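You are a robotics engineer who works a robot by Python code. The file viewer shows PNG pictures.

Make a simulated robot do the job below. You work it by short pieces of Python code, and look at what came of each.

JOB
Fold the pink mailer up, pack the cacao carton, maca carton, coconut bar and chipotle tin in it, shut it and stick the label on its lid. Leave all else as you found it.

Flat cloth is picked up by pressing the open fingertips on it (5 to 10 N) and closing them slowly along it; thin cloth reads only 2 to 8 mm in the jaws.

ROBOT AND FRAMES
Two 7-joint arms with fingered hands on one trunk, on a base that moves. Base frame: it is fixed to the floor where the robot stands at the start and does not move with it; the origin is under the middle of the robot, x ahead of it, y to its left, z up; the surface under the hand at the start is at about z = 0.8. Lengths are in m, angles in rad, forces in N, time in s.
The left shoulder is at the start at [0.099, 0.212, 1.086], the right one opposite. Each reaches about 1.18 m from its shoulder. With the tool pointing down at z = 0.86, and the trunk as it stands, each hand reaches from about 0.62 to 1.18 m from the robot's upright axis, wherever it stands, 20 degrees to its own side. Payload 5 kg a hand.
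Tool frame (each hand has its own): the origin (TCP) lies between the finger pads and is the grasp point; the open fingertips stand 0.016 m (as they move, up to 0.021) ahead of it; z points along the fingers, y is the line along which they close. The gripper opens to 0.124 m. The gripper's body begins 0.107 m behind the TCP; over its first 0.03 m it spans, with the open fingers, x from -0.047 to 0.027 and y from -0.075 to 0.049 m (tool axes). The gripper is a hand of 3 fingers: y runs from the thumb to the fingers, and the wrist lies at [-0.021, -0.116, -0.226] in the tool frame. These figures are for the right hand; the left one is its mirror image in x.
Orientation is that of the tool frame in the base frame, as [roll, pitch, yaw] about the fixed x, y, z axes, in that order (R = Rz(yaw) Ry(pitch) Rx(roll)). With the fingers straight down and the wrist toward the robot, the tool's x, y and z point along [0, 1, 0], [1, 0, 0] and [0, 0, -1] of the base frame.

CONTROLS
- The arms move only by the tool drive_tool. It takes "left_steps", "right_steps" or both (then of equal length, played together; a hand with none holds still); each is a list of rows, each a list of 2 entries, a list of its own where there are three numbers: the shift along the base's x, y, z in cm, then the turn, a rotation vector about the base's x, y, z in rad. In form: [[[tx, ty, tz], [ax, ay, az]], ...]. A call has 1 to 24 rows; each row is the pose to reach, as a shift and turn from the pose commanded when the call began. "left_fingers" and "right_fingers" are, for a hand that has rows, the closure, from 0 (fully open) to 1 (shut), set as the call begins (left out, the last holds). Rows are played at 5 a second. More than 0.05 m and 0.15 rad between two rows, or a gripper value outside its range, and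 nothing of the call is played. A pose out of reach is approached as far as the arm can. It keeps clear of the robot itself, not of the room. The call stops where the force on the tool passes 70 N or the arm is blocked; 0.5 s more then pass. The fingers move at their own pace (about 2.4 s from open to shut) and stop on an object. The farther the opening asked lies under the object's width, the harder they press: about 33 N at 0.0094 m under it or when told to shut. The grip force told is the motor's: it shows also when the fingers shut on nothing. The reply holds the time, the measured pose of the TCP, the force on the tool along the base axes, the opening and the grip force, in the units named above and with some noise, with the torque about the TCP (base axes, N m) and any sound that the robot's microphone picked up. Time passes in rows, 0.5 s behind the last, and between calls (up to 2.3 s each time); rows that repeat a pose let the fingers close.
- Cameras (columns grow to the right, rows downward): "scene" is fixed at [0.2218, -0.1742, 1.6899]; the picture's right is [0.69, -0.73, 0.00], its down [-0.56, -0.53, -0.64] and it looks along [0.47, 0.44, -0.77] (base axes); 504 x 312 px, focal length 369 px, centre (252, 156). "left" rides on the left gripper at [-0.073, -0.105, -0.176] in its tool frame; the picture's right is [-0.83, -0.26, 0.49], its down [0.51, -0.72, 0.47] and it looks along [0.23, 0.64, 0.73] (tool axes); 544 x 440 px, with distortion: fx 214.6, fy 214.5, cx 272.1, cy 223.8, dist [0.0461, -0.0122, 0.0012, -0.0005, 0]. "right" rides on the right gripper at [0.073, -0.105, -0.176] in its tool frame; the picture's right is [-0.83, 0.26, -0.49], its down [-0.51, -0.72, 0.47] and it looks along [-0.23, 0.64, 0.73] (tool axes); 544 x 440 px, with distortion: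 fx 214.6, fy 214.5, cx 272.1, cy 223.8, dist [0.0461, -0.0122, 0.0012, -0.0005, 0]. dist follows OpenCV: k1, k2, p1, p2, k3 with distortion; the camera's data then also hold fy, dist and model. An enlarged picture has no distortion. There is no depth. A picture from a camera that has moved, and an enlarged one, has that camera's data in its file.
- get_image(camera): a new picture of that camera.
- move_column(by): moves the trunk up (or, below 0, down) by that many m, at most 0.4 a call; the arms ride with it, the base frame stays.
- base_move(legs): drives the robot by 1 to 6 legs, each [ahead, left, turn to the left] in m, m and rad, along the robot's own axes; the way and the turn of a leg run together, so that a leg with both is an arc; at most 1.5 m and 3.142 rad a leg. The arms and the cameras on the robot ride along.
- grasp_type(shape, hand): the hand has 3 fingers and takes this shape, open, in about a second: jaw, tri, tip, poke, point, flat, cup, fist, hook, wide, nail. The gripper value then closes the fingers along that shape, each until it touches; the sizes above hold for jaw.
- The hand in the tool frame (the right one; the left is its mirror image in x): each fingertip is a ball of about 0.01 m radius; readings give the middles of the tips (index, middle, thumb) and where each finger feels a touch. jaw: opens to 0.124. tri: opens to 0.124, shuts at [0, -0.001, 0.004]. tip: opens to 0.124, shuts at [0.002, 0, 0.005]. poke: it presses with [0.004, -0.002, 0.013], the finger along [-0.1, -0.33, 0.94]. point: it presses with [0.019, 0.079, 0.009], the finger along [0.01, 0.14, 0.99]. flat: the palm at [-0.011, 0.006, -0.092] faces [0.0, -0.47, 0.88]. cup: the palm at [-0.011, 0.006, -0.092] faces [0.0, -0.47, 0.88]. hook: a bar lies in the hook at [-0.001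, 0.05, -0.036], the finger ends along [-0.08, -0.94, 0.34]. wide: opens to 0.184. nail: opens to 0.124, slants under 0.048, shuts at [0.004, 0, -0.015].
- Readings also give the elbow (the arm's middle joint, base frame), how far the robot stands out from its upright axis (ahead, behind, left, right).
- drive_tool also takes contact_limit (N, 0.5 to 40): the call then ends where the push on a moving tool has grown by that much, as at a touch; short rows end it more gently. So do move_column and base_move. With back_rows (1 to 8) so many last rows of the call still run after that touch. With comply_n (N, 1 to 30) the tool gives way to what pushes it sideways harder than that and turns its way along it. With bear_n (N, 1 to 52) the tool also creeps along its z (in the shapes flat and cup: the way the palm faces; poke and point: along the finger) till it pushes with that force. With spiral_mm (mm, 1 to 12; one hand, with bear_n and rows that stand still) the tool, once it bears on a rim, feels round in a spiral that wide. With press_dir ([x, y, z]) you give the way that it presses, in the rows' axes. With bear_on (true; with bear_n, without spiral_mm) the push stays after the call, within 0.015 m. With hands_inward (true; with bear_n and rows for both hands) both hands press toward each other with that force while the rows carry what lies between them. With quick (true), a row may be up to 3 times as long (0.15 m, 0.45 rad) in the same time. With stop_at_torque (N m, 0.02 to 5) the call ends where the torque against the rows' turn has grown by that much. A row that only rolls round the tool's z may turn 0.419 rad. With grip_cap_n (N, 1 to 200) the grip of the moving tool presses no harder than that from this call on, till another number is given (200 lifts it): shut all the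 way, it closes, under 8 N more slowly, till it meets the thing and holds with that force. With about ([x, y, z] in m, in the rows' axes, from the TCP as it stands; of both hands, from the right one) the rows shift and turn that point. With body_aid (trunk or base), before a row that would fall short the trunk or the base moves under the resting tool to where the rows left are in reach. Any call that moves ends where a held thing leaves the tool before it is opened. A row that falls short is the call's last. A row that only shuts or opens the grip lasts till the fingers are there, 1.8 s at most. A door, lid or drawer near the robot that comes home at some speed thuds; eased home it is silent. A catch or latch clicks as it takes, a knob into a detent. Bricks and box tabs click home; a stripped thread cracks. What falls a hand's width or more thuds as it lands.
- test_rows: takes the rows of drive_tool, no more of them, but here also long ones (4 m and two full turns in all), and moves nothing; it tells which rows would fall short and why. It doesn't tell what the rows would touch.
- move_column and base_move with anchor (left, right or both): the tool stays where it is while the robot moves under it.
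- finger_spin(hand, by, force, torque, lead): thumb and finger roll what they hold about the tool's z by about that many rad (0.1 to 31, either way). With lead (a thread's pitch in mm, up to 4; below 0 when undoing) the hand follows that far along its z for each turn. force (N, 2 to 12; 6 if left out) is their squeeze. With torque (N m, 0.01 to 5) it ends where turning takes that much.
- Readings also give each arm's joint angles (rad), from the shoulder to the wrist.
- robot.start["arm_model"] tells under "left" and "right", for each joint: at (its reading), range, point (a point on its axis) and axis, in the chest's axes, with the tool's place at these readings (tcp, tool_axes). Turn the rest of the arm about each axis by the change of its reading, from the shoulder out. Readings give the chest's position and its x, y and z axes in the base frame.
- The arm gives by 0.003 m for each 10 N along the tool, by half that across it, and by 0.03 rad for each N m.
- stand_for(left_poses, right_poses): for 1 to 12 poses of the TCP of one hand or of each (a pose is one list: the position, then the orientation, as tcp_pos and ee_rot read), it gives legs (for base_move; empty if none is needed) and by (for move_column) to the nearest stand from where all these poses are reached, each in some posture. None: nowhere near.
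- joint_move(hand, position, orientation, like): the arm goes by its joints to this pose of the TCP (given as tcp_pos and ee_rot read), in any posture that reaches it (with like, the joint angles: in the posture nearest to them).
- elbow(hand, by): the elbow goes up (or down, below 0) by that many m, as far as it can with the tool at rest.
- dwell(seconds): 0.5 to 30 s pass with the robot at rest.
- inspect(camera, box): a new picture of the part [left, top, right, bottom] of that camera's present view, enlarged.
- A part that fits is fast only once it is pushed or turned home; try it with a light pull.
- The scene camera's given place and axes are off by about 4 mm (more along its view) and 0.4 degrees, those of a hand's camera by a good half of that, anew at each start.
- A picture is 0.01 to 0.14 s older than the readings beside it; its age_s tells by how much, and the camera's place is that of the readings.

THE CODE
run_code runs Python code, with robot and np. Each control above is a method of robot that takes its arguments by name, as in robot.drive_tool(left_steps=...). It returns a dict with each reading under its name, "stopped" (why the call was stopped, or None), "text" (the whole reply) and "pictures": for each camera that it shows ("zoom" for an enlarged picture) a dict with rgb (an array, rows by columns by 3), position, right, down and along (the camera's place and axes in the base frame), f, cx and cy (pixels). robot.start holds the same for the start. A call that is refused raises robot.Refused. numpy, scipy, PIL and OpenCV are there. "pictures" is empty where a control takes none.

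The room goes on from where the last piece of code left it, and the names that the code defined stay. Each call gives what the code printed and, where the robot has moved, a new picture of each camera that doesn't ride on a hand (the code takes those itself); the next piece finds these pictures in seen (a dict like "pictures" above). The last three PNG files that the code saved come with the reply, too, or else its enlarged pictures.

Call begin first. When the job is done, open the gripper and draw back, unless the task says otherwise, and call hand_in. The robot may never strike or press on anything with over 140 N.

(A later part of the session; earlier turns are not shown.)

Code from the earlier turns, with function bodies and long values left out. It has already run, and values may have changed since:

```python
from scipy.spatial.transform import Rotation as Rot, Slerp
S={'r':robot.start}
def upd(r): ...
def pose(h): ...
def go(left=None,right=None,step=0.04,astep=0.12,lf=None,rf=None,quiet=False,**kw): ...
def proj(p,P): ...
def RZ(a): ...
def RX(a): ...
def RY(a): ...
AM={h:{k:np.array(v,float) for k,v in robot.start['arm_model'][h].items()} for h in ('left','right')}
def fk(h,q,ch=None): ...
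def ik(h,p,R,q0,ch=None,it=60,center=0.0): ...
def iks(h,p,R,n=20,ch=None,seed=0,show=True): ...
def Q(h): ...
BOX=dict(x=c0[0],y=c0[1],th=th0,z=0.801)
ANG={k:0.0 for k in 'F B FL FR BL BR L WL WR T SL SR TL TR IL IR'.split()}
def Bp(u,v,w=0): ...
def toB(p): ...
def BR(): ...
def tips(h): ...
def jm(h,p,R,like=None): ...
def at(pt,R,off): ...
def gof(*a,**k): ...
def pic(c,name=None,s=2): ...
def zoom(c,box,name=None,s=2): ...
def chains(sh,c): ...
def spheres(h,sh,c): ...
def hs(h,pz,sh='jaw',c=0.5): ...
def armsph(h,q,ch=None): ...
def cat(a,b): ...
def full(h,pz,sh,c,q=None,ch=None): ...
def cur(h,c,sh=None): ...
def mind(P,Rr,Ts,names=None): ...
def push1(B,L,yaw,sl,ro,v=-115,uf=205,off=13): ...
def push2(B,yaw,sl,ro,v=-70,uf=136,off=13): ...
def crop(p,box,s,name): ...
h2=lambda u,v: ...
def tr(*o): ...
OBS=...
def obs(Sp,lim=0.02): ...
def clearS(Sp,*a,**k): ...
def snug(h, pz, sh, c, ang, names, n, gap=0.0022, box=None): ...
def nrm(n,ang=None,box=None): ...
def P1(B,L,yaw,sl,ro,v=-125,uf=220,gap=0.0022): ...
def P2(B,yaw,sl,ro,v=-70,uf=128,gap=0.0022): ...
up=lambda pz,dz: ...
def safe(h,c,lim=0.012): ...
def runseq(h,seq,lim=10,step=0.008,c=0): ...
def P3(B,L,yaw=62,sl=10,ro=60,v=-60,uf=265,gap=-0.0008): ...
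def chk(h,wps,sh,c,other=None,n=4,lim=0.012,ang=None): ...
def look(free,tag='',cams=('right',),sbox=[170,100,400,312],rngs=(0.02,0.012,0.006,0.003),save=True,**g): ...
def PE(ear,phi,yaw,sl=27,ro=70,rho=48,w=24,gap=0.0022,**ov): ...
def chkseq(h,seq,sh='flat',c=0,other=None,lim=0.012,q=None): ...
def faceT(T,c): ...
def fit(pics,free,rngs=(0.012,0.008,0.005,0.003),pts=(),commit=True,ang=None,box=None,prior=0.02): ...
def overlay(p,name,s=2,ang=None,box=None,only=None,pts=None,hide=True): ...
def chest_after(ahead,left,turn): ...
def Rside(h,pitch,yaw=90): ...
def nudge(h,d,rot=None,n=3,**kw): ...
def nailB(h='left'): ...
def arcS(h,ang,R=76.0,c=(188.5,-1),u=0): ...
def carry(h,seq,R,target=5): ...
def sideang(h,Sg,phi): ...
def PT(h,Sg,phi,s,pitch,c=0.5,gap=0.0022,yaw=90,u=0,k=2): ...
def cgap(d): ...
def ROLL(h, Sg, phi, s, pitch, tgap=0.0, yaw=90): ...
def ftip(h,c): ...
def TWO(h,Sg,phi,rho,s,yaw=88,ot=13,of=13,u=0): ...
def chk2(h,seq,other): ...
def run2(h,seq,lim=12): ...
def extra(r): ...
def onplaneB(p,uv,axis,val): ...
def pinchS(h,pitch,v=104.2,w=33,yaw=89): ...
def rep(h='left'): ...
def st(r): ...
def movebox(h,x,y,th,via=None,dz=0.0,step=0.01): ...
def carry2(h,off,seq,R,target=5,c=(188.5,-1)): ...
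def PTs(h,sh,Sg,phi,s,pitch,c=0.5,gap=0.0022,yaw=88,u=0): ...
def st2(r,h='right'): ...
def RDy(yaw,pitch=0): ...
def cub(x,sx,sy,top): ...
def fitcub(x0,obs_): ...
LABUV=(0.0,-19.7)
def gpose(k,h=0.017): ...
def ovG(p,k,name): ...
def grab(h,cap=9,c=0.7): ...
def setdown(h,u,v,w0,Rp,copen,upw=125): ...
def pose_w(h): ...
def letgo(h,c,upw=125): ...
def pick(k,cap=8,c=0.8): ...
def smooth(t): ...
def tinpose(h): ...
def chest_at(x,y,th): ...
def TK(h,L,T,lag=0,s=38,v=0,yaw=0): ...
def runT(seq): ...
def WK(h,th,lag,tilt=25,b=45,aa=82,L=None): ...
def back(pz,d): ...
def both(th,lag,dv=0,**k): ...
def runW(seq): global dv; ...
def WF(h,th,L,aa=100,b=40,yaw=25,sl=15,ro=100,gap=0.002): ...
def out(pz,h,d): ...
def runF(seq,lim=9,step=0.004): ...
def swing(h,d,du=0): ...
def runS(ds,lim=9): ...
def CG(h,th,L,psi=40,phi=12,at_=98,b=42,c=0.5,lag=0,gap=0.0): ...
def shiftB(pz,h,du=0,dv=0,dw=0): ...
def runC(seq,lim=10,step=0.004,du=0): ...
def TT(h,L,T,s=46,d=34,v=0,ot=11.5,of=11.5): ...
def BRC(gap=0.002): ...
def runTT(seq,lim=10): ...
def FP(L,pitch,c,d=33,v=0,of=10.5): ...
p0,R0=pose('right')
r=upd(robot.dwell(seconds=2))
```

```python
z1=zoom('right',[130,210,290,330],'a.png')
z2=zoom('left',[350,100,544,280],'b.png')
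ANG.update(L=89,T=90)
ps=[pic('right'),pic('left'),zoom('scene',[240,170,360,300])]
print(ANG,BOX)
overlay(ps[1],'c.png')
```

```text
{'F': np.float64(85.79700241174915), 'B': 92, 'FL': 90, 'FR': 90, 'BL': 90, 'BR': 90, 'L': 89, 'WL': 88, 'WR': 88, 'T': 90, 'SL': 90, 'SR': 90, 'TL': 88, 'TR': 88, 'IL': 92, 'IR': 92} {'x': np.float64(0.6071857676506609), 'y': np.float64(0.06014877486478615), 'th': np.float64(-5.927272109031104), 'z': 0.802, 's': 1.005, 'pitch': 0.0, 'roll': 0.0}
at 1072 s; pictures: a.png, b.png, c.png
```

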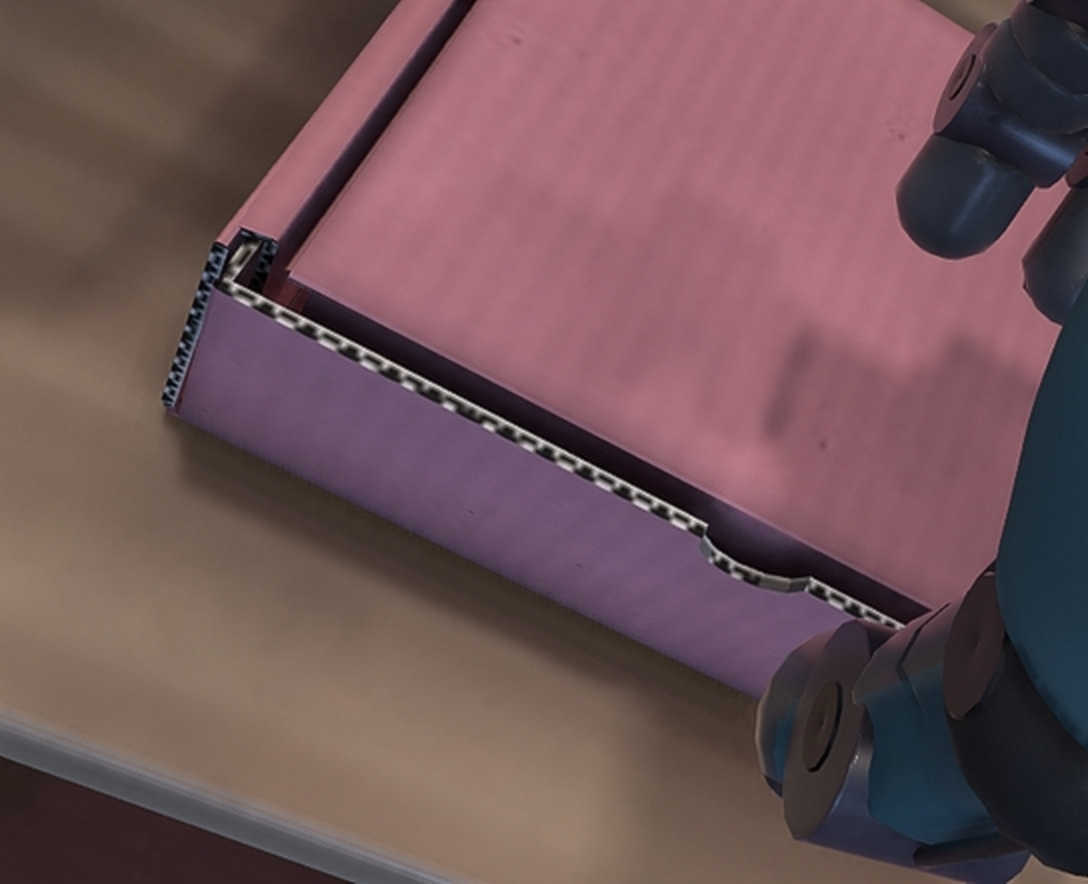

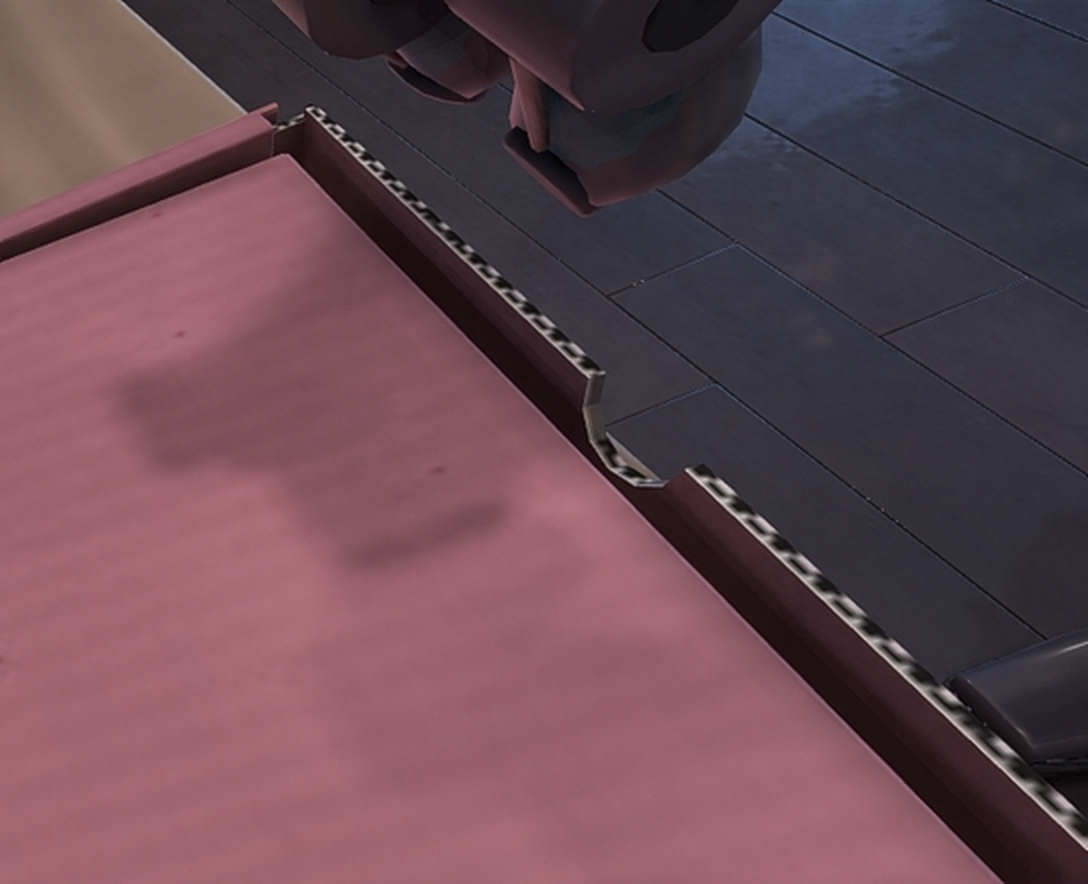

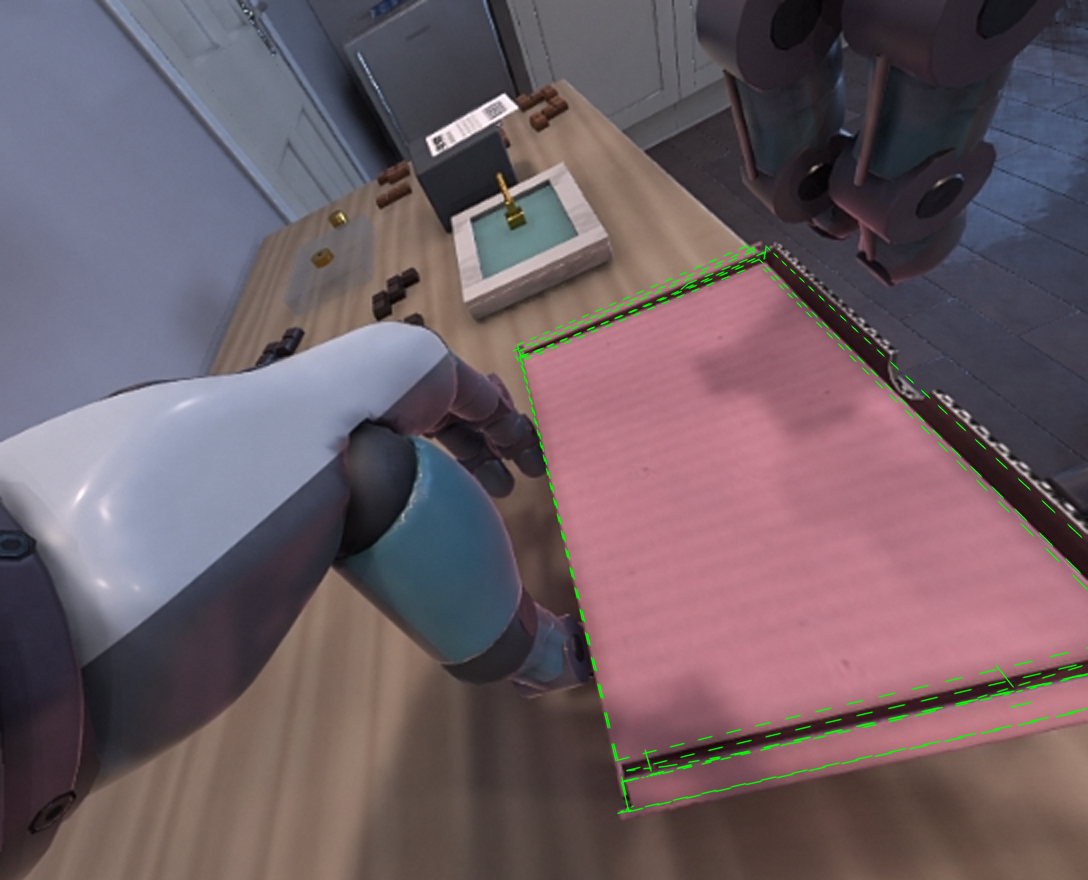

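```python
print(np.round([toB(t) for t in tips('left')],1))
pr,Rr=pose('right'); th=Rr.inv().apply(tips('right')[2]-pr); print(th)
Rp=BR()*RDy(0,25)
def TH(u,v,w): return at(Bp(u,v,w),Rp,np.array([0,-0.0415,0.0035]))
w1=TH(-110,-35,130); w2=TH(-105,-35,64); w3=TH(-84,-35,64)
chk('right',[w1,w2,w3],'jaw',0.5,other=full('left',pose('left'),'jaw',0.35)[0],n=2)
```

```text
[[ 82.7 -46.   48.8]
 [106.4 -44.7  44.2]
 [ 82.9  54.2  49.3]]
[ 0.0002 -0.0424  0.0032]
[-81. -17. 154.] hands i0-cam 106  #  m0.23
[-74. -35. 151.] hands iT-palm 109  #  m0.28
[-72. -35. 118.] hands m1-palm 107  #  m0.31
[-69. -35.  85.] L:mT 10 | hands mT-i1 101  #  m0.34
[-59. -35.  85.] F:tT 8 | L:mT 10 | hands mT-i1 90  #  m0.37
[-48. -35.  85.] F:tT -3 | L:tT 8 | T:tT 4 | hands mT-i1 80  #  m0.39
at 1072 s; pictures: none, as the robot has not moved
```

```python
r=go(right=[w1,w2],step=0.025,quiet=True); st2(r)
for u in (-90,-86,-83,-81):
    r=go(right=TH(u,-35,64),step=0.002,contact_limit=4,quiet=True)
    st=r['stopped']
    r=upd(robot.dwell(seconds=0.6))
    print(u,st,end=' '); st2(r); print('   thumb',np.round(toB(tips('right')[2]),1),'left F',np.round(BR().inv().apply(r['left_wrist_force']),1))
    if st: break
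z1=zoom('right',[130,150,330,330],'a.png')
p=pic('left','c.png')
```

```text
t 1073.6 w 0.0612 g 0.0 F [ 0.2 -0.5 -0.2] [-68.6 -34.2  85.6] None []
-90 None t 1076.3 w 0.0613 g 0.0 F [-0.8  0.6  0.6] [-53.9 -36.2  83.3] None []
   thumb [-90.8 -36.1  62.7] left F [-0.1  0.1  0.7]
-86 None t 1078.0 w 0.0619 g 0.1 F [-2.  -0.9 -1.2] [-51.  -33.9  84.8] None []
   thumb [-87.7 -34.7  64.2] left F [ 1.3 -0.3  0.3]
-83 None t 1079.7 w 0.0612 g 0.1 F [-1.3 -1.  -0.2] [-48.  -35.3  84.8] None []
   thumb [-83.4 -34.8  64.4] left F [1.9 0.5 0.2]
-81 None t 1081.2 w 0.062 g 0.0 F [-2.8 -0.2  0.5] [-44.8 -35.6  85.3] None []
   thumb [-80.8 -35.7  64. ] left F [ 2.  -0.1 -0.2]
at 1081 s; pictures: scene, a.png, c.png
```

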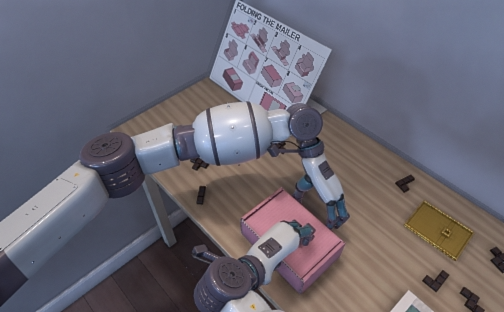

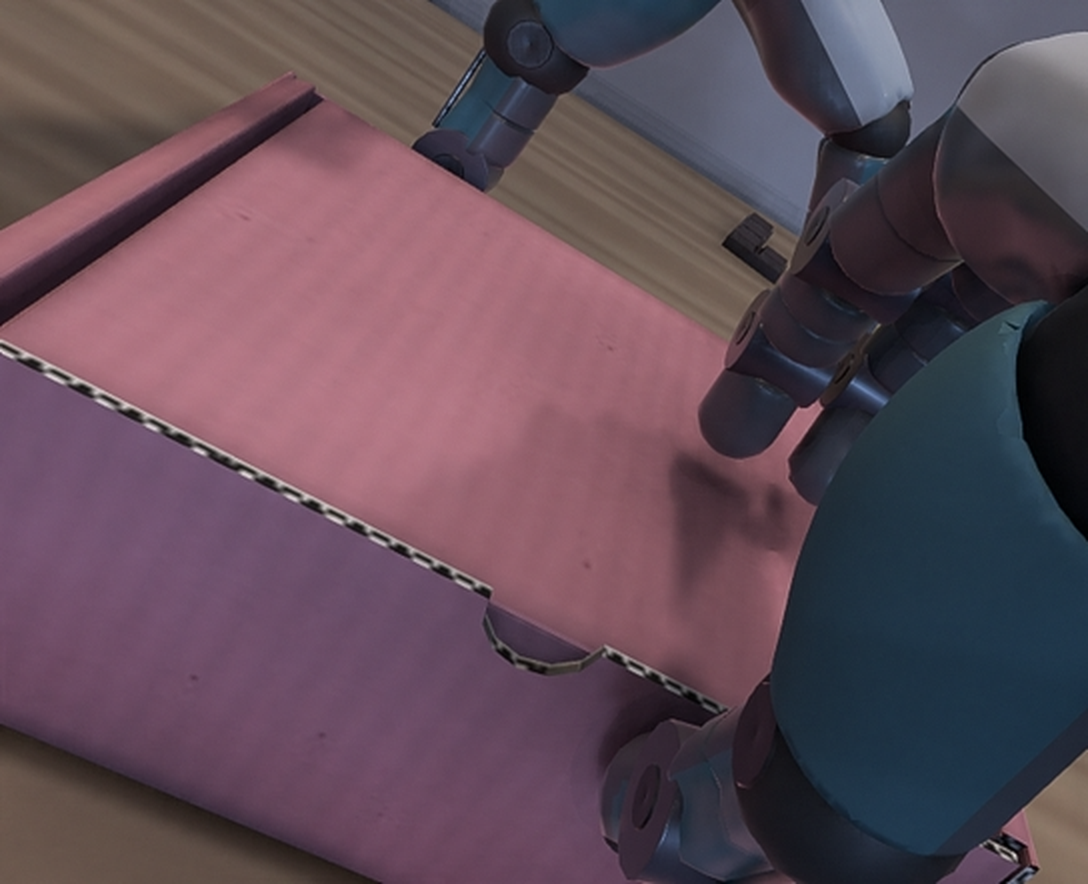

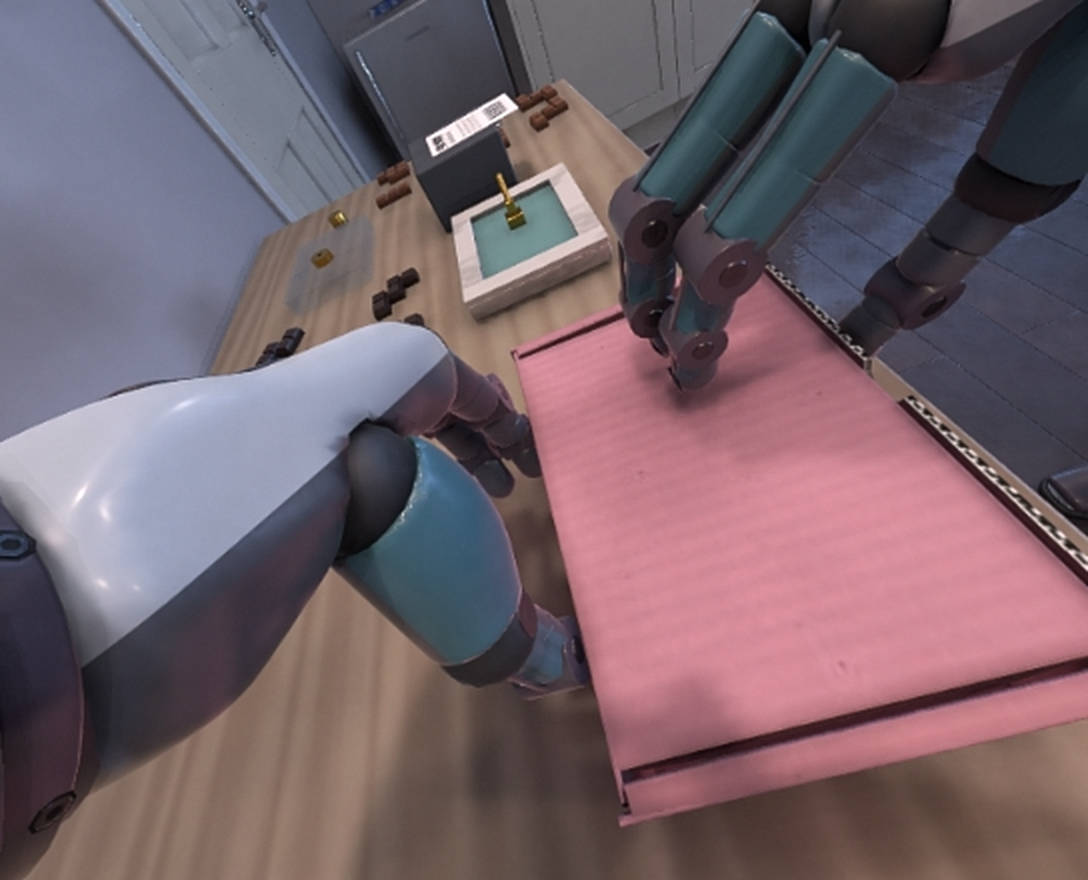

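```python
r=go(right=TH(-78.5,-35,64),step=0.002,contact_limit=4,quiet=True)
r=upd(robot.dwell(seconds=1.5)); st2(r); print('   thumb',np.round(toB(tips('right')[2]),1),'left F',np.round(BR().inv().apply(r['left_wrist_force']),1))
r=gof(right=TH(-95,-35,64),step=0.002,quiet=True); st2(r)
r=gof(right=TH(-125,-35,140),step=0.02,quiet=True); st2(r)
z1=zoom('right',[130,170,330,350],'a.png')
p=pic('left','c.png')
```

```text
t 1083.4 w 0.0614 g 0.1 F [-4.  -2.3  0.3] [-42.2 -35.   84.3] None []
   thumb [-78.6 -34.5  64.5] left F [ 3.7  0.7 -0.1]
t 1085.7 w 0.0609 g 0.1 F [ 0.1 -0.1  0.2] [-58.  -34.2  83.4] None []
t 1087.1 w 0.0609 g 0.0 F [-0.9 -0.1  0.4] [-90.4 -35.5 160.5] None []
at 1087 s; pictures: scene, a.png, c.png
```

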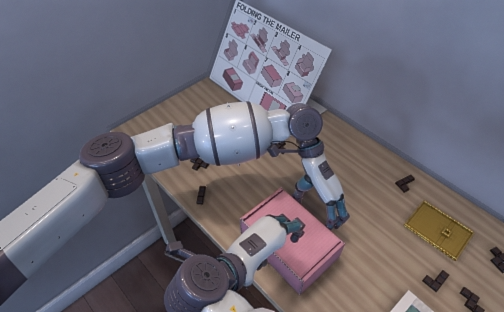

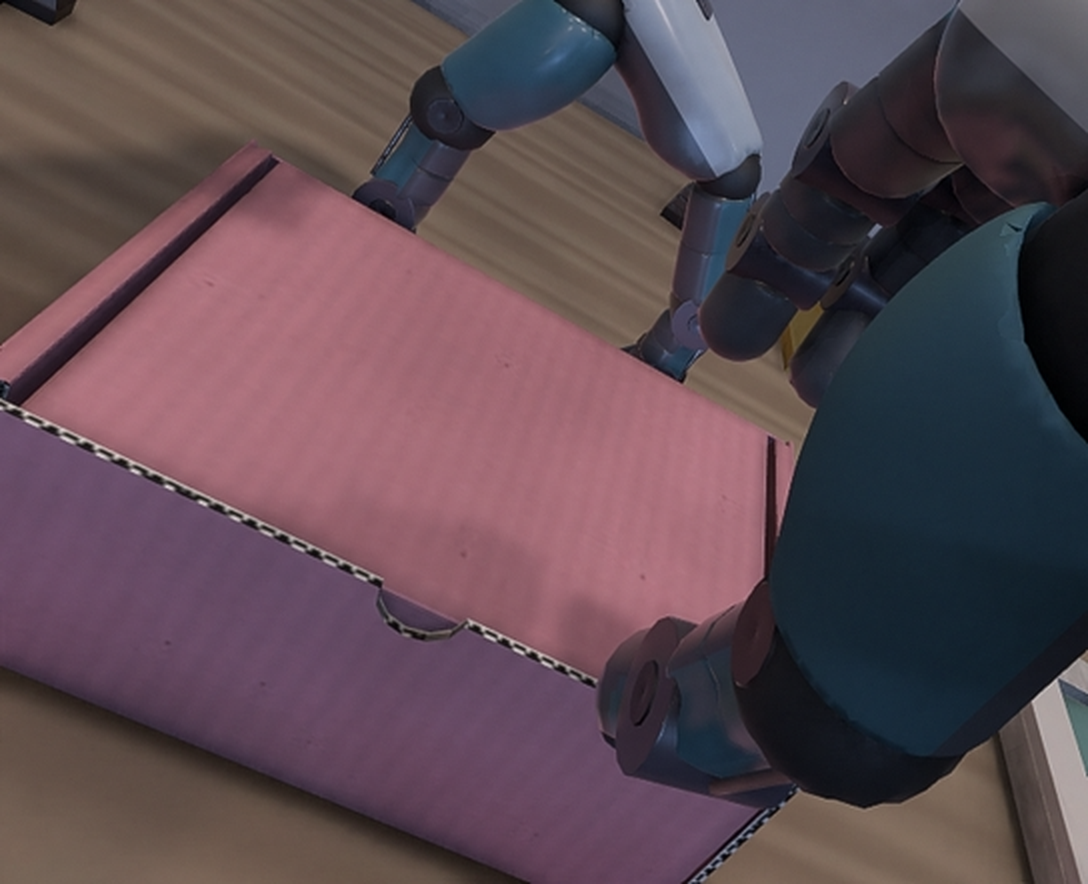

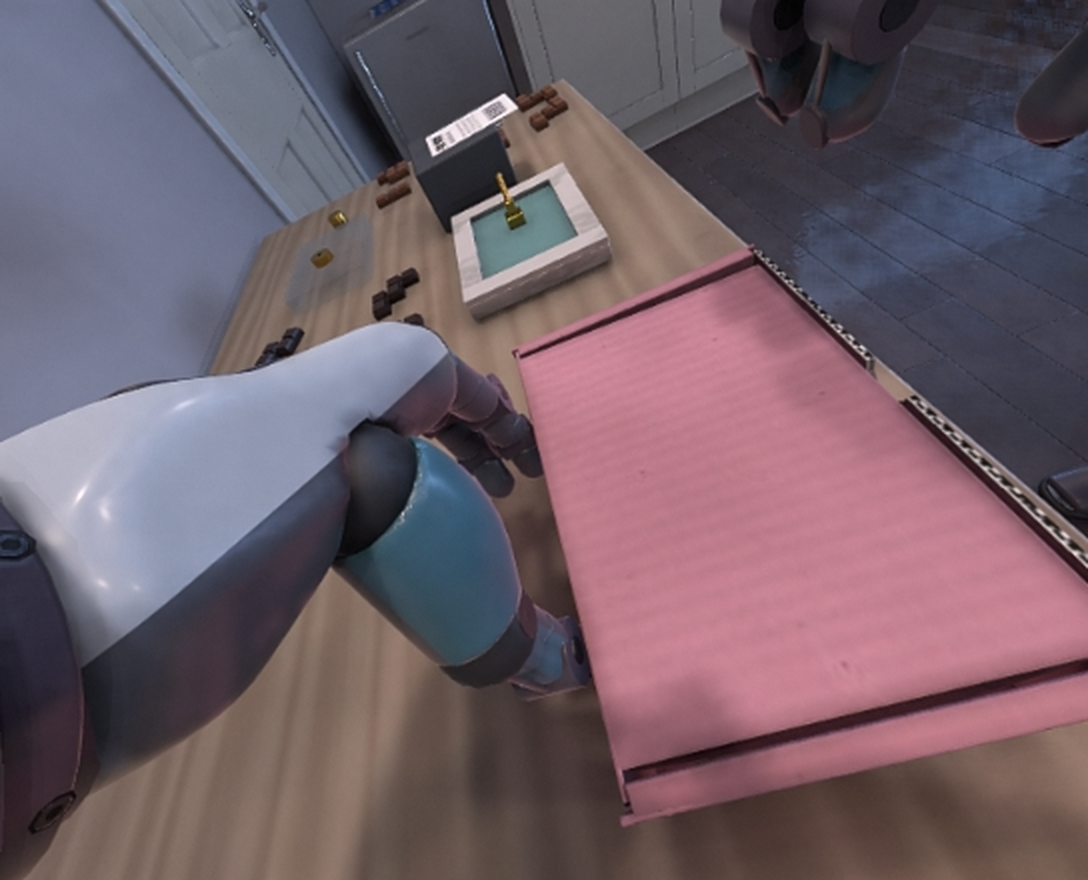

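```python
pl=pose('left')
w=[shiftB(pl,'left',12,0,0),shiftB(pl,'left',14,0,130)] if False else None
d=BR().apply([0.012,0,0])
r=gof(left=(pl[0]+d,pl[1]),step=0.004,quiet=True); st2(r,'left')
r=gof(left=(pl[0]+d+[0,0,0.16],pl[1]),step=0.03,quiet=True); st2(r,'left')
print(obs()); print(Q('left'),Q('right'),r['left_elbow'],r['right_elbow'])
print({k:v for k,v in r.items() if k not in('text','pictures')}.keys())
print(r['text'])
```

```text
t 1088.0 w 0.0798 g 0.2 F [ 0.8  0.4 -0.3] [98.4  4.5 53.3] None []
t 1089.7 w 0.0798 g 0.0 F [-0.2 -0.4 -0.3] [ 97.4   1.1 212. ] None []
Traceback (most recent call last):
  File "code201", line 6, in <module>
    print(obs()); print(Q('left'),Q('right'),r['left_elbow'],r['right_elbow'])
          ~~~^^
TypeError: obs() missing 1 required positional argument: 'Sp'
at 1090 s; pictures: scene
```

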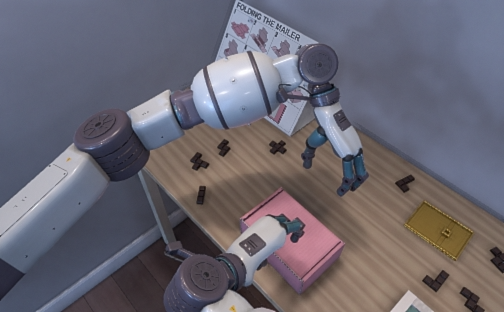

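```python
print(S['r']['text'])
print(OBS); print(LABUV)
z=zoom('right',[0,0,272,220],'a.png')
```

```text
time_s: 1089.7
left_tcp_pos: [0.7047, 0.0511, 1.0151]
left_ee_rot: [-3.128, 0.172, -0.015]
left_wrist_force: [-0.2, -0.4, -0.3]
left_wrist_torque: [-0.01, 0.02, -0.01]
left_grip_width: 0.0798
left_grasp_force: 0.0
left_shape: jaw
left_fingertips: [[-0.0085, 0.0508, 0.0052], [0.0156, 0.05, 0.005], [-0.0002, -0.0511, 0.0029]]
left_joint angles: [2.26, 0.393, -1.328, 0.876, 2.053, -1.564, -0.866]
left_elbow: [0.3899, 0.3726, 1.1296]
right_tcp_pos: [0.5132, 0.0333, 0.964]
right_ee_rot: [2.702, -0.001, 1.466]
right_wrist_force: [-0.6, -0.9, -0.6]
right_wrist_torque: [-0.01, 0.01, 0.01]
right_grip_width: 0.0609
right_grasp_force: 0.0
right_shape: jaw
right_fingertips: [[0.0088, 0.0397, 0.0055], [-0.0154, 0.0405, 0.0048], [-0.0003, -0.0409, 0.0033]]
right_joint angles: [2.012, 0.513, -1.325, 2.222, 0.426, -1.765, 1.424]
right_elbow: [0.277, -0.3983, 1.0217]
left joints allow a turn about the tool's z of: [0.524, -3.316]
trunk travel left (down, up): [-0.284, 0.279]
robot x, y, heading: [-0.202, 0.0746, -0.113]
stands out: [1.005, 0.296, 0.45, 0.497]
chest position: [-0.1182, 0.0664, 1.106]
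chest axes: [[0.8062, -0.0931, -0.5842], [0.1147, 0.9934, 0.0], [0.5804, -0.067, 0.8116]]
{'label': ((0.554, -0.555, 0.8), (0.698, -0.434, 0.877)), 'tray': ((0.525, -0.425, 0.8), (0.7, -0.215, 0.827)), 'pin': ((0.607, -0.339, 0.8), (0.625, -0.321, 0.873)), 'gold': ((0.86, -0.28, 0.8), (0.985, -0.125, 0.82)), 'board': ((0.905, 0.3, 0.8), (1.05, 0.76, 0.86)), 'wall': ((1.07, -1, 0.5), (1.3, 1, 2)), 'chocR': ((0.74, -0.58, 0.8), (0.99, -0.23, 0.822)), 'lwall': ((-1, 0.79, 0), (1.2, 1.2, 2)), 'board2': ((0.94, 0.29, 0.86), (1.05, 0.76, 0.93)), 'board3': ((0.98, 0.29, 0.93), (1.07, 0.76, 1.08)), 'ch1': ((0.52, 0.3, 0.8), (0.585, 0.38, 0.813)), 'ch2': ((0.585, 0.385, 0.8), (0.675, 0.49, 0.813)), 'ch3': ((0.69, 0.39, 0.8), (0.76, 0.465, 0.813)), 'ch4': ((0.81, 0.26, 0.8), (0.885, 0.345, 0.813))}
(0.0, -19.7)
at 1090 s; pictures: a.png
```

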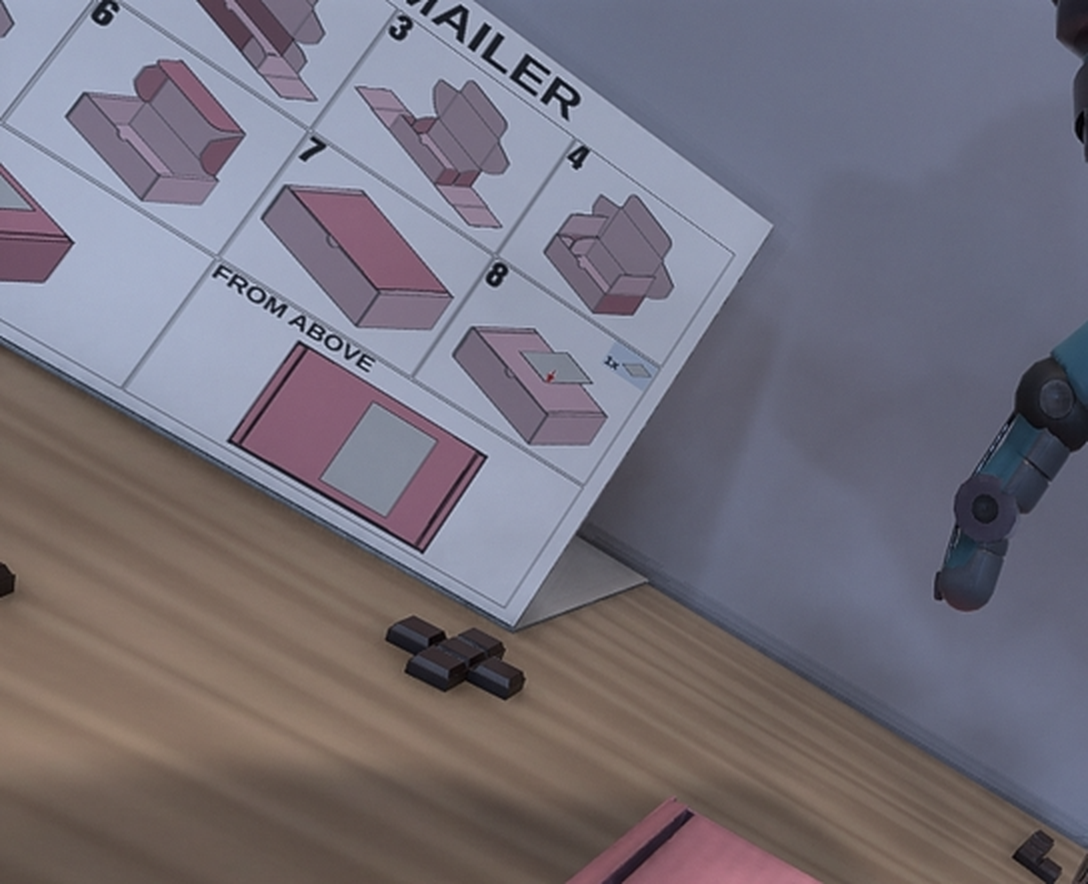

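```python
for sh in ('jaw','tip'):
  for c in (0.7,0.85,1.0):
    try:
        print(sh,c); print(np.round(chains(sh,c)*1000).astype(int).tolist())
    except Exception as e: print(e)
P,Rr,N=spheres('right','jaw',0.8)
for n in dict.fromkeys(N):
    m=N==n; print(n,np.round((P[m]-Rr[m,None]).min(0)*1000),np.round((P[m]+Rr[m,None]).max(0)*1000))
print(AM['right']['range'])
z=zoom('left',[190,30,290,110],'a.png')
```

```text
jaw 0.7
[[[9, 38, -98], [9, 42, -42], [8, 34, -12], [8, 28, 5]], [[-16, 42, -97], [-15, 54, -39], [-15, 37, -11], [-15, 27, 5]], [[0, -35, -120], [0, -47, -61], [0, -39, -21], [0, -29, 4]]]
jaw 0.85
[[[9, 38, -98], [8, 34, -42], [8, 24, -12], [8, 18, 5]], [[-16, 42, -97], [-15, 46, -37], [-15, 28, -10], [-15, 18, 5]], [[0, -35, -120], [0, -42, -60], [0, -30, -20], [0, -20, 4]]]
jaw 1.0
[[[9, 38, -98], [8, 26, -41], [8, 14, -12], [8, 8, 5]], [[-16, 42, -97], [-15, 38, -35], [-15, 19, -9], [-15, 8, 4]], [[0, -35, -120], [0, -37, -58], [0, -21, -20], [0, -10, 4]]]
tip 0.7
[[[9, 38, -98], [6, 41, -43], [4, 33, -12], [3, 27, 5]], [[-16, 42, -97], [-14, 33, -33], [-13, 5, -33], [-12, -4, -55]], [[0, -35, -120], [0, -48, -61], [0, -40, -21], [0, -30, 3]]]
tip 0.85
[[[9, 38, -98], [6, 32, -42], [5, 22, -11], [4, 17, 5]], [[-16, 42, -97], [-14, 33, -33], [-13, 5, -33], [-12, -4, -55]], [[0, -35, -120], [0, -44, -60], [0, -32, -20], [0, -20, 3]]]
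tip 1.0
[[[9, 38, -98], [7, 23, -42], [6, 12, -11], [5, 7, 4]], [[-16, 42, -97], [-14, 33, -33], [-13, 5, -33], [-12, -4, -55]], [[0, -35, -120], [0, -39, -58], [0, -24, -20], [0, -11, 2]]]
i0 [  -3.   26. -110.] [ 21.  50. -31.]
i1 [ -3.  17. -52.] [19. 47. -1.]
i2 [ -3.  13. -22.] [19. 38. 10.]
iT [-2. 11. -5.] [18. 31. 15.]
m0 [ -28.   30. -109.] [ -4.  59. -27.]
m1 [-26.  20. -48.] [-4. 59.  0.]
m2 [-26.  14. -21.] [-4. 42. 10.]
mT [-25.  11.  -5.] [-5. 31. 15.]
t0 [ -17.  -57. -137.] [ 17. -18. -46.]
t1 [-14. -57. -74.] [ 14. -22. -10.]
t2 [-10. -44. -31.] [ 10. -15.   8.]
tT [-10. -33.  -7.] [ 10. -13.  14.]
palm [ -40.  -80. -165.] [ 30.  50. -85.]
wr [ -79. -174. -284.] [  37.  -33. -123.]
cam [  51. -134. -208.] [  95.  -83. -154.]
[[-1.1519  2.9671]
 [-0.4014  2.5656]
 [-2.5656  2.5656]
 [ 0.0349  2.5133]
 [-2.8623  2.8623]
 [-2.0071  2.0071]
 [-3.002   3.002 ]]
at 1090 s; pictures: a.png
```

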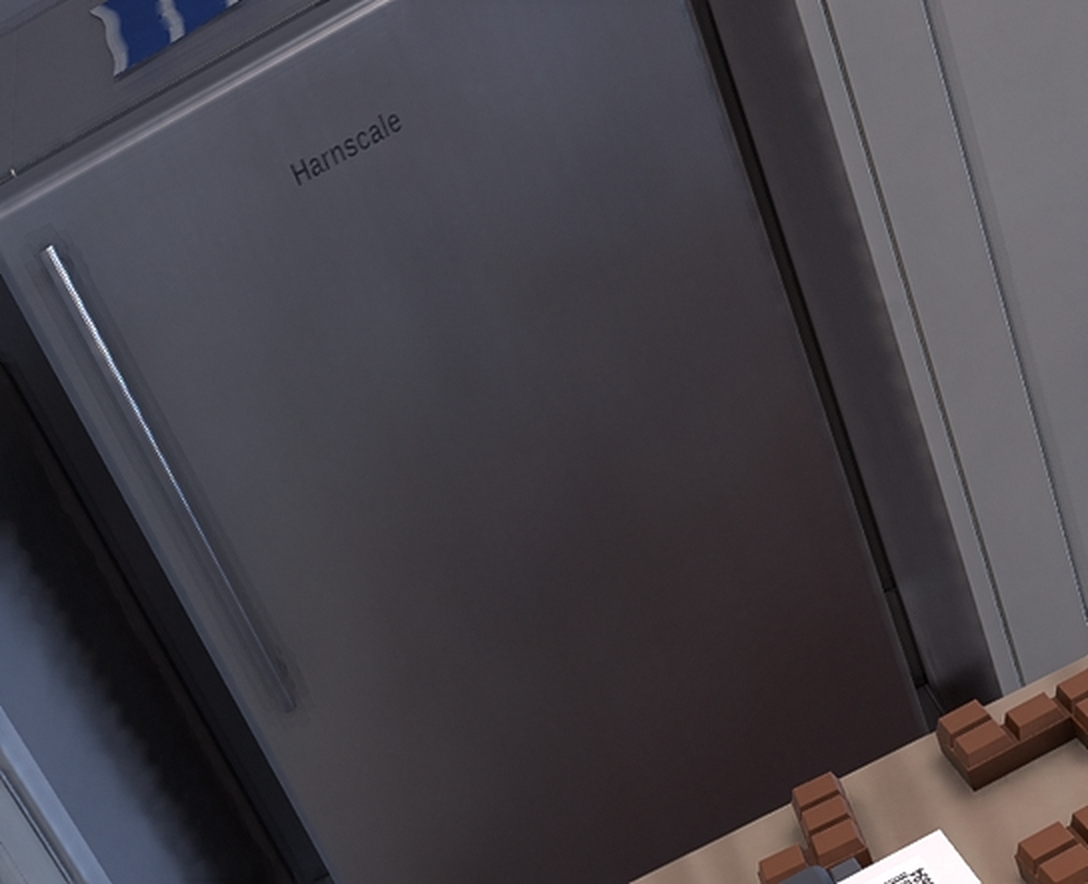

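```python
def tabl(Sp):
    P,Rr,N=Sp
    dx=np.maximum((0.472+0.061*P[:,1])-P[:,0],0); dz=np.maximum(np.maximum(P[:,2]-0.801,0.70-P[:,2]),0)
    d=np.hypot(dx,dz)-Rr; i=d.argmin(); return 'table:%s %.0f'%(N[i],d[i]*1000)
for name,p,R in (('pick80',[0.567,-0.495,0.875],RDy(0,80)),('pick90up',[0.567,-0.495,0.875],RX(180)*RDy(0,90)),
                 ('place',Bp(-48,-20,105),BR()*RDy(0,72)),('placeup',Bp(-48,-20,108),BR()*RY(18)*RX(180)*RDy(0,90))):
    print(name); qs=iks('right',p,R,n=25)
    for q in qs[:3]:
        Sp=cat(hs('right',(np.array(p),R),'jaw',0.8),armsph('right',q)); print('   ',tabl(Sp),obs(Sp))
```

```text
pick80
[ 0.74  0.4   0.33  1.72 -0.88  0.35  1.4 ] m0.79 elbow [-0.06 -0.35  0.67] wrist [ 0.32 -0.52  0.8 ]
[ 0.7   0.54  0.22  1.72 -0.36  0.26  0.98] m0.79 elbow [-0.09 -0.4   0.69] wrist [ 0.32 -0.52  0.8 ]
[0.68 0.64 0.13 1.72 0.19 0.25 0.51] m0.79 elbow [-0.1  -0.44  0.72] wrist [ 0.32 -0.52  0.8 ]
[ 0.69  0.97 -0.19  1.72  1.19  0.48 -0.26] m0.79 elbow [-0.12 -0.54  0.82] wrist [ 0.32 -0.52  0.8 ]
[ 1.86  1.32 -1.82  1.72  1.74  1.07 -0.35] m0.75 elbow [-0.04 -0.61  1.04] wrist [ 0.32 -0.52  0.8 ]
[ 0.85  0.18  0.52  1.72  1.82 -0.58 -1.48] m0.59 elbow [-0.01 -0.27  0.65] wrist [ 0.32 -0.52  0.8 ]
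[-0.64  2.    0.47  1.72  1.94  1.35 -0.26] m0.51 elbow [ 0.04 -0.6   1.13] wrist [ 0.32 -0.52  0.8 ]
[ 0.91  0.08  0.63  1.72 -1.46  0.71  1.7 ] m0.48 elbow [ 0.03 -0.22  0.65] wrist [ 0.32 -0.52  0.8 ]
[ 0.85  1.17 -0.53  1.72 -1.69 -0.71  2.78] m0.22 elbow [-0.1  -0.58  0.9 ] wrist [ 0.32 -0.52  0.8 ]
[ 1.85  1.32 -1.81  1.72 -1.4  -1.07  2.8 ] m0.21 elbow [-0.04 -0.61  1.03] wrist [ 0.32 -0.52  0.8 ]
[ 1.47 -0.29  1.34  1.72  1.15 -1.42 -1.56] m0.11 elbow [ 0.24 -0.08  0.79] wrist [ 0.32 -0.52  0.8 ]
[ 0.67  0.71  0.07  1.72 -2.64 -0.27 -2.9 ] m0.10 elbow [-0.11 -0.46  0.74] wrist [ 0.32 -0.52  0.8 ]
    table:wr 21 label:t2 -10
    table:wr 21 label:t2 -10
    table:wr 21 label:t2 -10
pick90up
[ 1.82  1.4  -1.39  1.94  0.86 -0.63 -2.38] m0.57 elbow [-0.07 -0.62  1.06] wrist [ 0.34 -0.47  0.99]
[-0.14  1.94  0.34  1.94  0.57 -0.38 -1.8 ] m0.57 elbow [-0.02 -0.6   1.21] wrist [ 0.34 -0.47  0.99]
[-0.51  1.78  0.85  1.94  0.78 -0.51 -2.17] m0.57 elbow [-0.05 -0.62  1.13] wrist [ 0.34 -0.47  0.99]
[ 2.    1.4  -1.58  1.94 -2.29  0.61  0.8 ] m0.57 elbow [-0.07 -0.62  1.07] wrist [ 0.34 -0.47  0.99]
[-0.38  1.81  0.68  1.94 -2.39  0.48  1.04] m0.47 elbow [-0.05 -0.62  1.14] wrist [ 0.34 -0.47  0.99]
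[ 0.91  0.61  0.18  1.94 -2.43  1.33 -0.02] m0.43 elbow [-0.02 -0.44  0.73] wrist [ 0.34 -0.47  0.99]
[ 1.07  1.26 -0.48  1.94  0.89 -0.81 -2.61] m0.40 elbow [-0.08 -0.61  0.96] wrist [ 0.34 -0.47  0.99]
[ 1.05  0.21  0.46  1.94  0.47 -1.59  2.73] m0.27 elbow [ 0.08 -0.28  0.69] wrist [ 0.34 -0.47  0.99]
[-0.04  2.34 -0.05  1.94 -0.4  -0.33 -0.51] m0.23 elbow [ 0.06 -0.52  1.33] wrist [ 0.34 -0.47  0.99]
[ 1.44 -0.26  0.95  1.94 -0.01 -1.74  2.1 ] m0.14 elbow [ 0.24 -0.09  0.79] wrist [ 0.34 -0.47  0.99]
[-0.04  2.33 -0.05  1.94  2.76  0.33  2.62] m0.11 elbow [ 0.06 -0.52  1.33] wrist [ 0.34 -0.47  0.99]
    table:m0 15 label:i1 -10
    table:m0 15 label:i1 -10
    table:m0 15 label:i1 -10
place
[ 0.99  0.23 -0.82  2.09 -1.1  -0.94  1.12] m0.43 elbow [ 0.05 -0.25  0.66] wrist [0.31 0.05 0.87]
[ 1.6   0.5  -1.48  2.09  2.26  1.51 -1.63] m0.43 elbow [ 0.21 -0.38  0.85] wrist [0.31 0.05 0.87]
[ 0.98  0.22 -0.8   2.09  2.04  0.92 -2.03] m0.43 elbow [ 0.05 -0.25  0.66] wrist [0.31 0.05 0.87]
[ 1.79  0.5  -1.68  2.09 -0.79 -1.64  1.63] m0.37 elbow [ 0.25 -0.39  0.92] wrist [0.31 0.05 0.87]
[ 0.69 -0.17 -0.47  2.09 -1.06 -0.46  0.73] m0.23 elbow [-0.05 -0.06  0.63] wrist [0.31 0.05 0.87]
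    table:t0 70 
    table:t0 70 
    table:t0 70 
placeup
[ 2.12  0.4  -1.5   2.   -2.23  1.63  1.54] m0.38 elbow [ 0.31 -0.35  1.06] wrist [0.38 0.08 1.09]
[ 2.09  0.4  -1.46  2.    0.89 -1.66 -1.62] m0.35 elbow [ 0.31 -0.35  1.05] wrist [0.38 0.08 1.09]
    table:m0 65 
    table:m0 65
at 1090 s; pictures: none, as the robot has not moved
```

```python
RU=lambda yaw,down: RZ(yaw)*RY(down)*RX(180)*RDy(0,90)   # thumb on top, fingers forward, 'down' deg below level
p0,R0=pose('right')
w1=(np.array([0.44,-0.08,1.07]),R0); w2=(np.array([0.44,-0.30,1.10]),RDy(-10,35))
oth=cur('left',0.35)
chk('right',[w1,w2],'jaw',0.5,other=oth,n=2,lim=0.03)
r=go(right=[w1,w2],quiet=True); st2(r); print(Q('right'))
tgt=(np.array([0.47,-0.48,1.02]),RU(0,25))
q,e=ik('right',tgt[0],tgt[1],[1.82,1.4,-1.39,1.94,0.86,-0.63,-2.38]); print(q.round(2),e)
q0=Q('right')
for f in np.linspace(0,1,7):
    qq=q0+(q-q0)*f; p,Rm,pts,_=fk('right',qq); Sp=cat(hs('right',(p,Rot.from_matrix(Rm)),'jaw',0.5),armsph('right',qq))
    print(p.round(3),tabl(Sp),clearS(Sp,None,oth,lim=0.03))
```

```text
[-121.  -96.  214.] hands iT-iT 161  #  m0.17
[-151. -156.  267.] hands iT-i1 215  #  m0.09
[-140. -265.  282.] hands iT-i0 273  #  m0.05
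[-128. -374.  297.] hands iT-i0 356  #  m0.08
t 1092.8 w 0.0609 g 0.0 F [-0.7 -0.5 -0.2] [-128.8 -372.9  294.8] None []
[ 1.967  1.333 -0.958  2.431  0.703 -1.314  1.157]
[ 2.15  1.43 -1.24  2.01  1.47 -1.4  -2.67] 3.876355649146989e-06
[ 0.44  -0.299  1.099] table:tT 265 hands iT-i0 354  # 
[ 0.435 -0.352  1.067] table:tT 245 hands i0-i0 373  # 
[ 0.432 -0.403  1.051] table:iT 228 hands m0-i0 392  # 
[ 0.437 -0.444  1.045] table:iT 206 hands m0-i1 417  # 
[ 0.449 -0.471  1.04 ] table:iT 191 hands m0-i1 453  # 
[ 0.463 -0.482  1.032] table:i2 180 hands m1-i1 491  # 
[ 0.47 -0.48  1.02] table:m1 169 hands tT-m0 499  #
at 1093 s; pictures: scene
```

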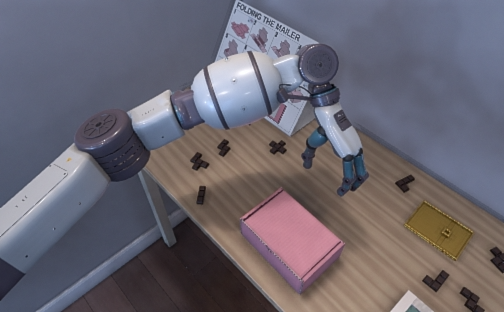

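```python
tgt=(np.array([0.47,-0.48,0.99]),RU(0,12))
q,e=ik('right',tgt[0],tgt[1],[2.0,1.4,-1.3,2.0,1.2,-1.0,-2.55]); print(q.round(2),e)
r=jm('right',*tgt,like=q)
LC=np.array([[0.556,-0.457,0.875],[0.670,-0.457,0.875],[0.670,-0.532,0.875],[0.556,-0.532,0.875]])
def zbox(cam,P,pad=15,name=None,minw=70):
    p=pic(cam); uv=proj(p,P); lo=uv.min(0)-pad; hi=uv.max(0)+pad; c=(lo+hi)/2; H,W=p['rgb'].shape[:2]
    w=max(hi[0]-lo[0],(hi[1]-lo[1])*W/H,minw); h=w*H/W
    x0=int(np.clip(c[0]-w/2,0,W-w)); y0=int(np.clip(c[1]-h/2,0,H-h))
    return zoom(cam,[x0,y0,int(x0+w),int(y0+h)],name)
pR=pic('right','a.png')
zR=zbox('right',LC,name='b.png'); zL=zbox('left',LC,name='c.png')
print(proj(zR,LC)*2,proj(zL,LC)*2)
```

```text
[ 2.03  1.55 -1.27  2.13  1.29 -1.05 -2.6 ] 5.4190778151789906e-05
t 1098.8 stopped: None
  right [0.4697, -0.4798, 0.9902] [-1.78, -0.002, -1.576] F [0.0, 0.1, -0.7] w 0.0609 g 0.1
  q [ 1.868  1.545 -1.107  2.129  1.283 -1.061 -2.594]
[[892.1593 398.2768]
 [578.9361 733.9499]
 [215.2279 548.271 ]
 [473.3658 159.2895]] [[849.8188 382.7159]
 [322.4805 657.1696]
 [246.5016 492.2903]
 [735.6914 234.5895]]
at 1099 s; pictures: scene, a.png, b.png, c.png
```

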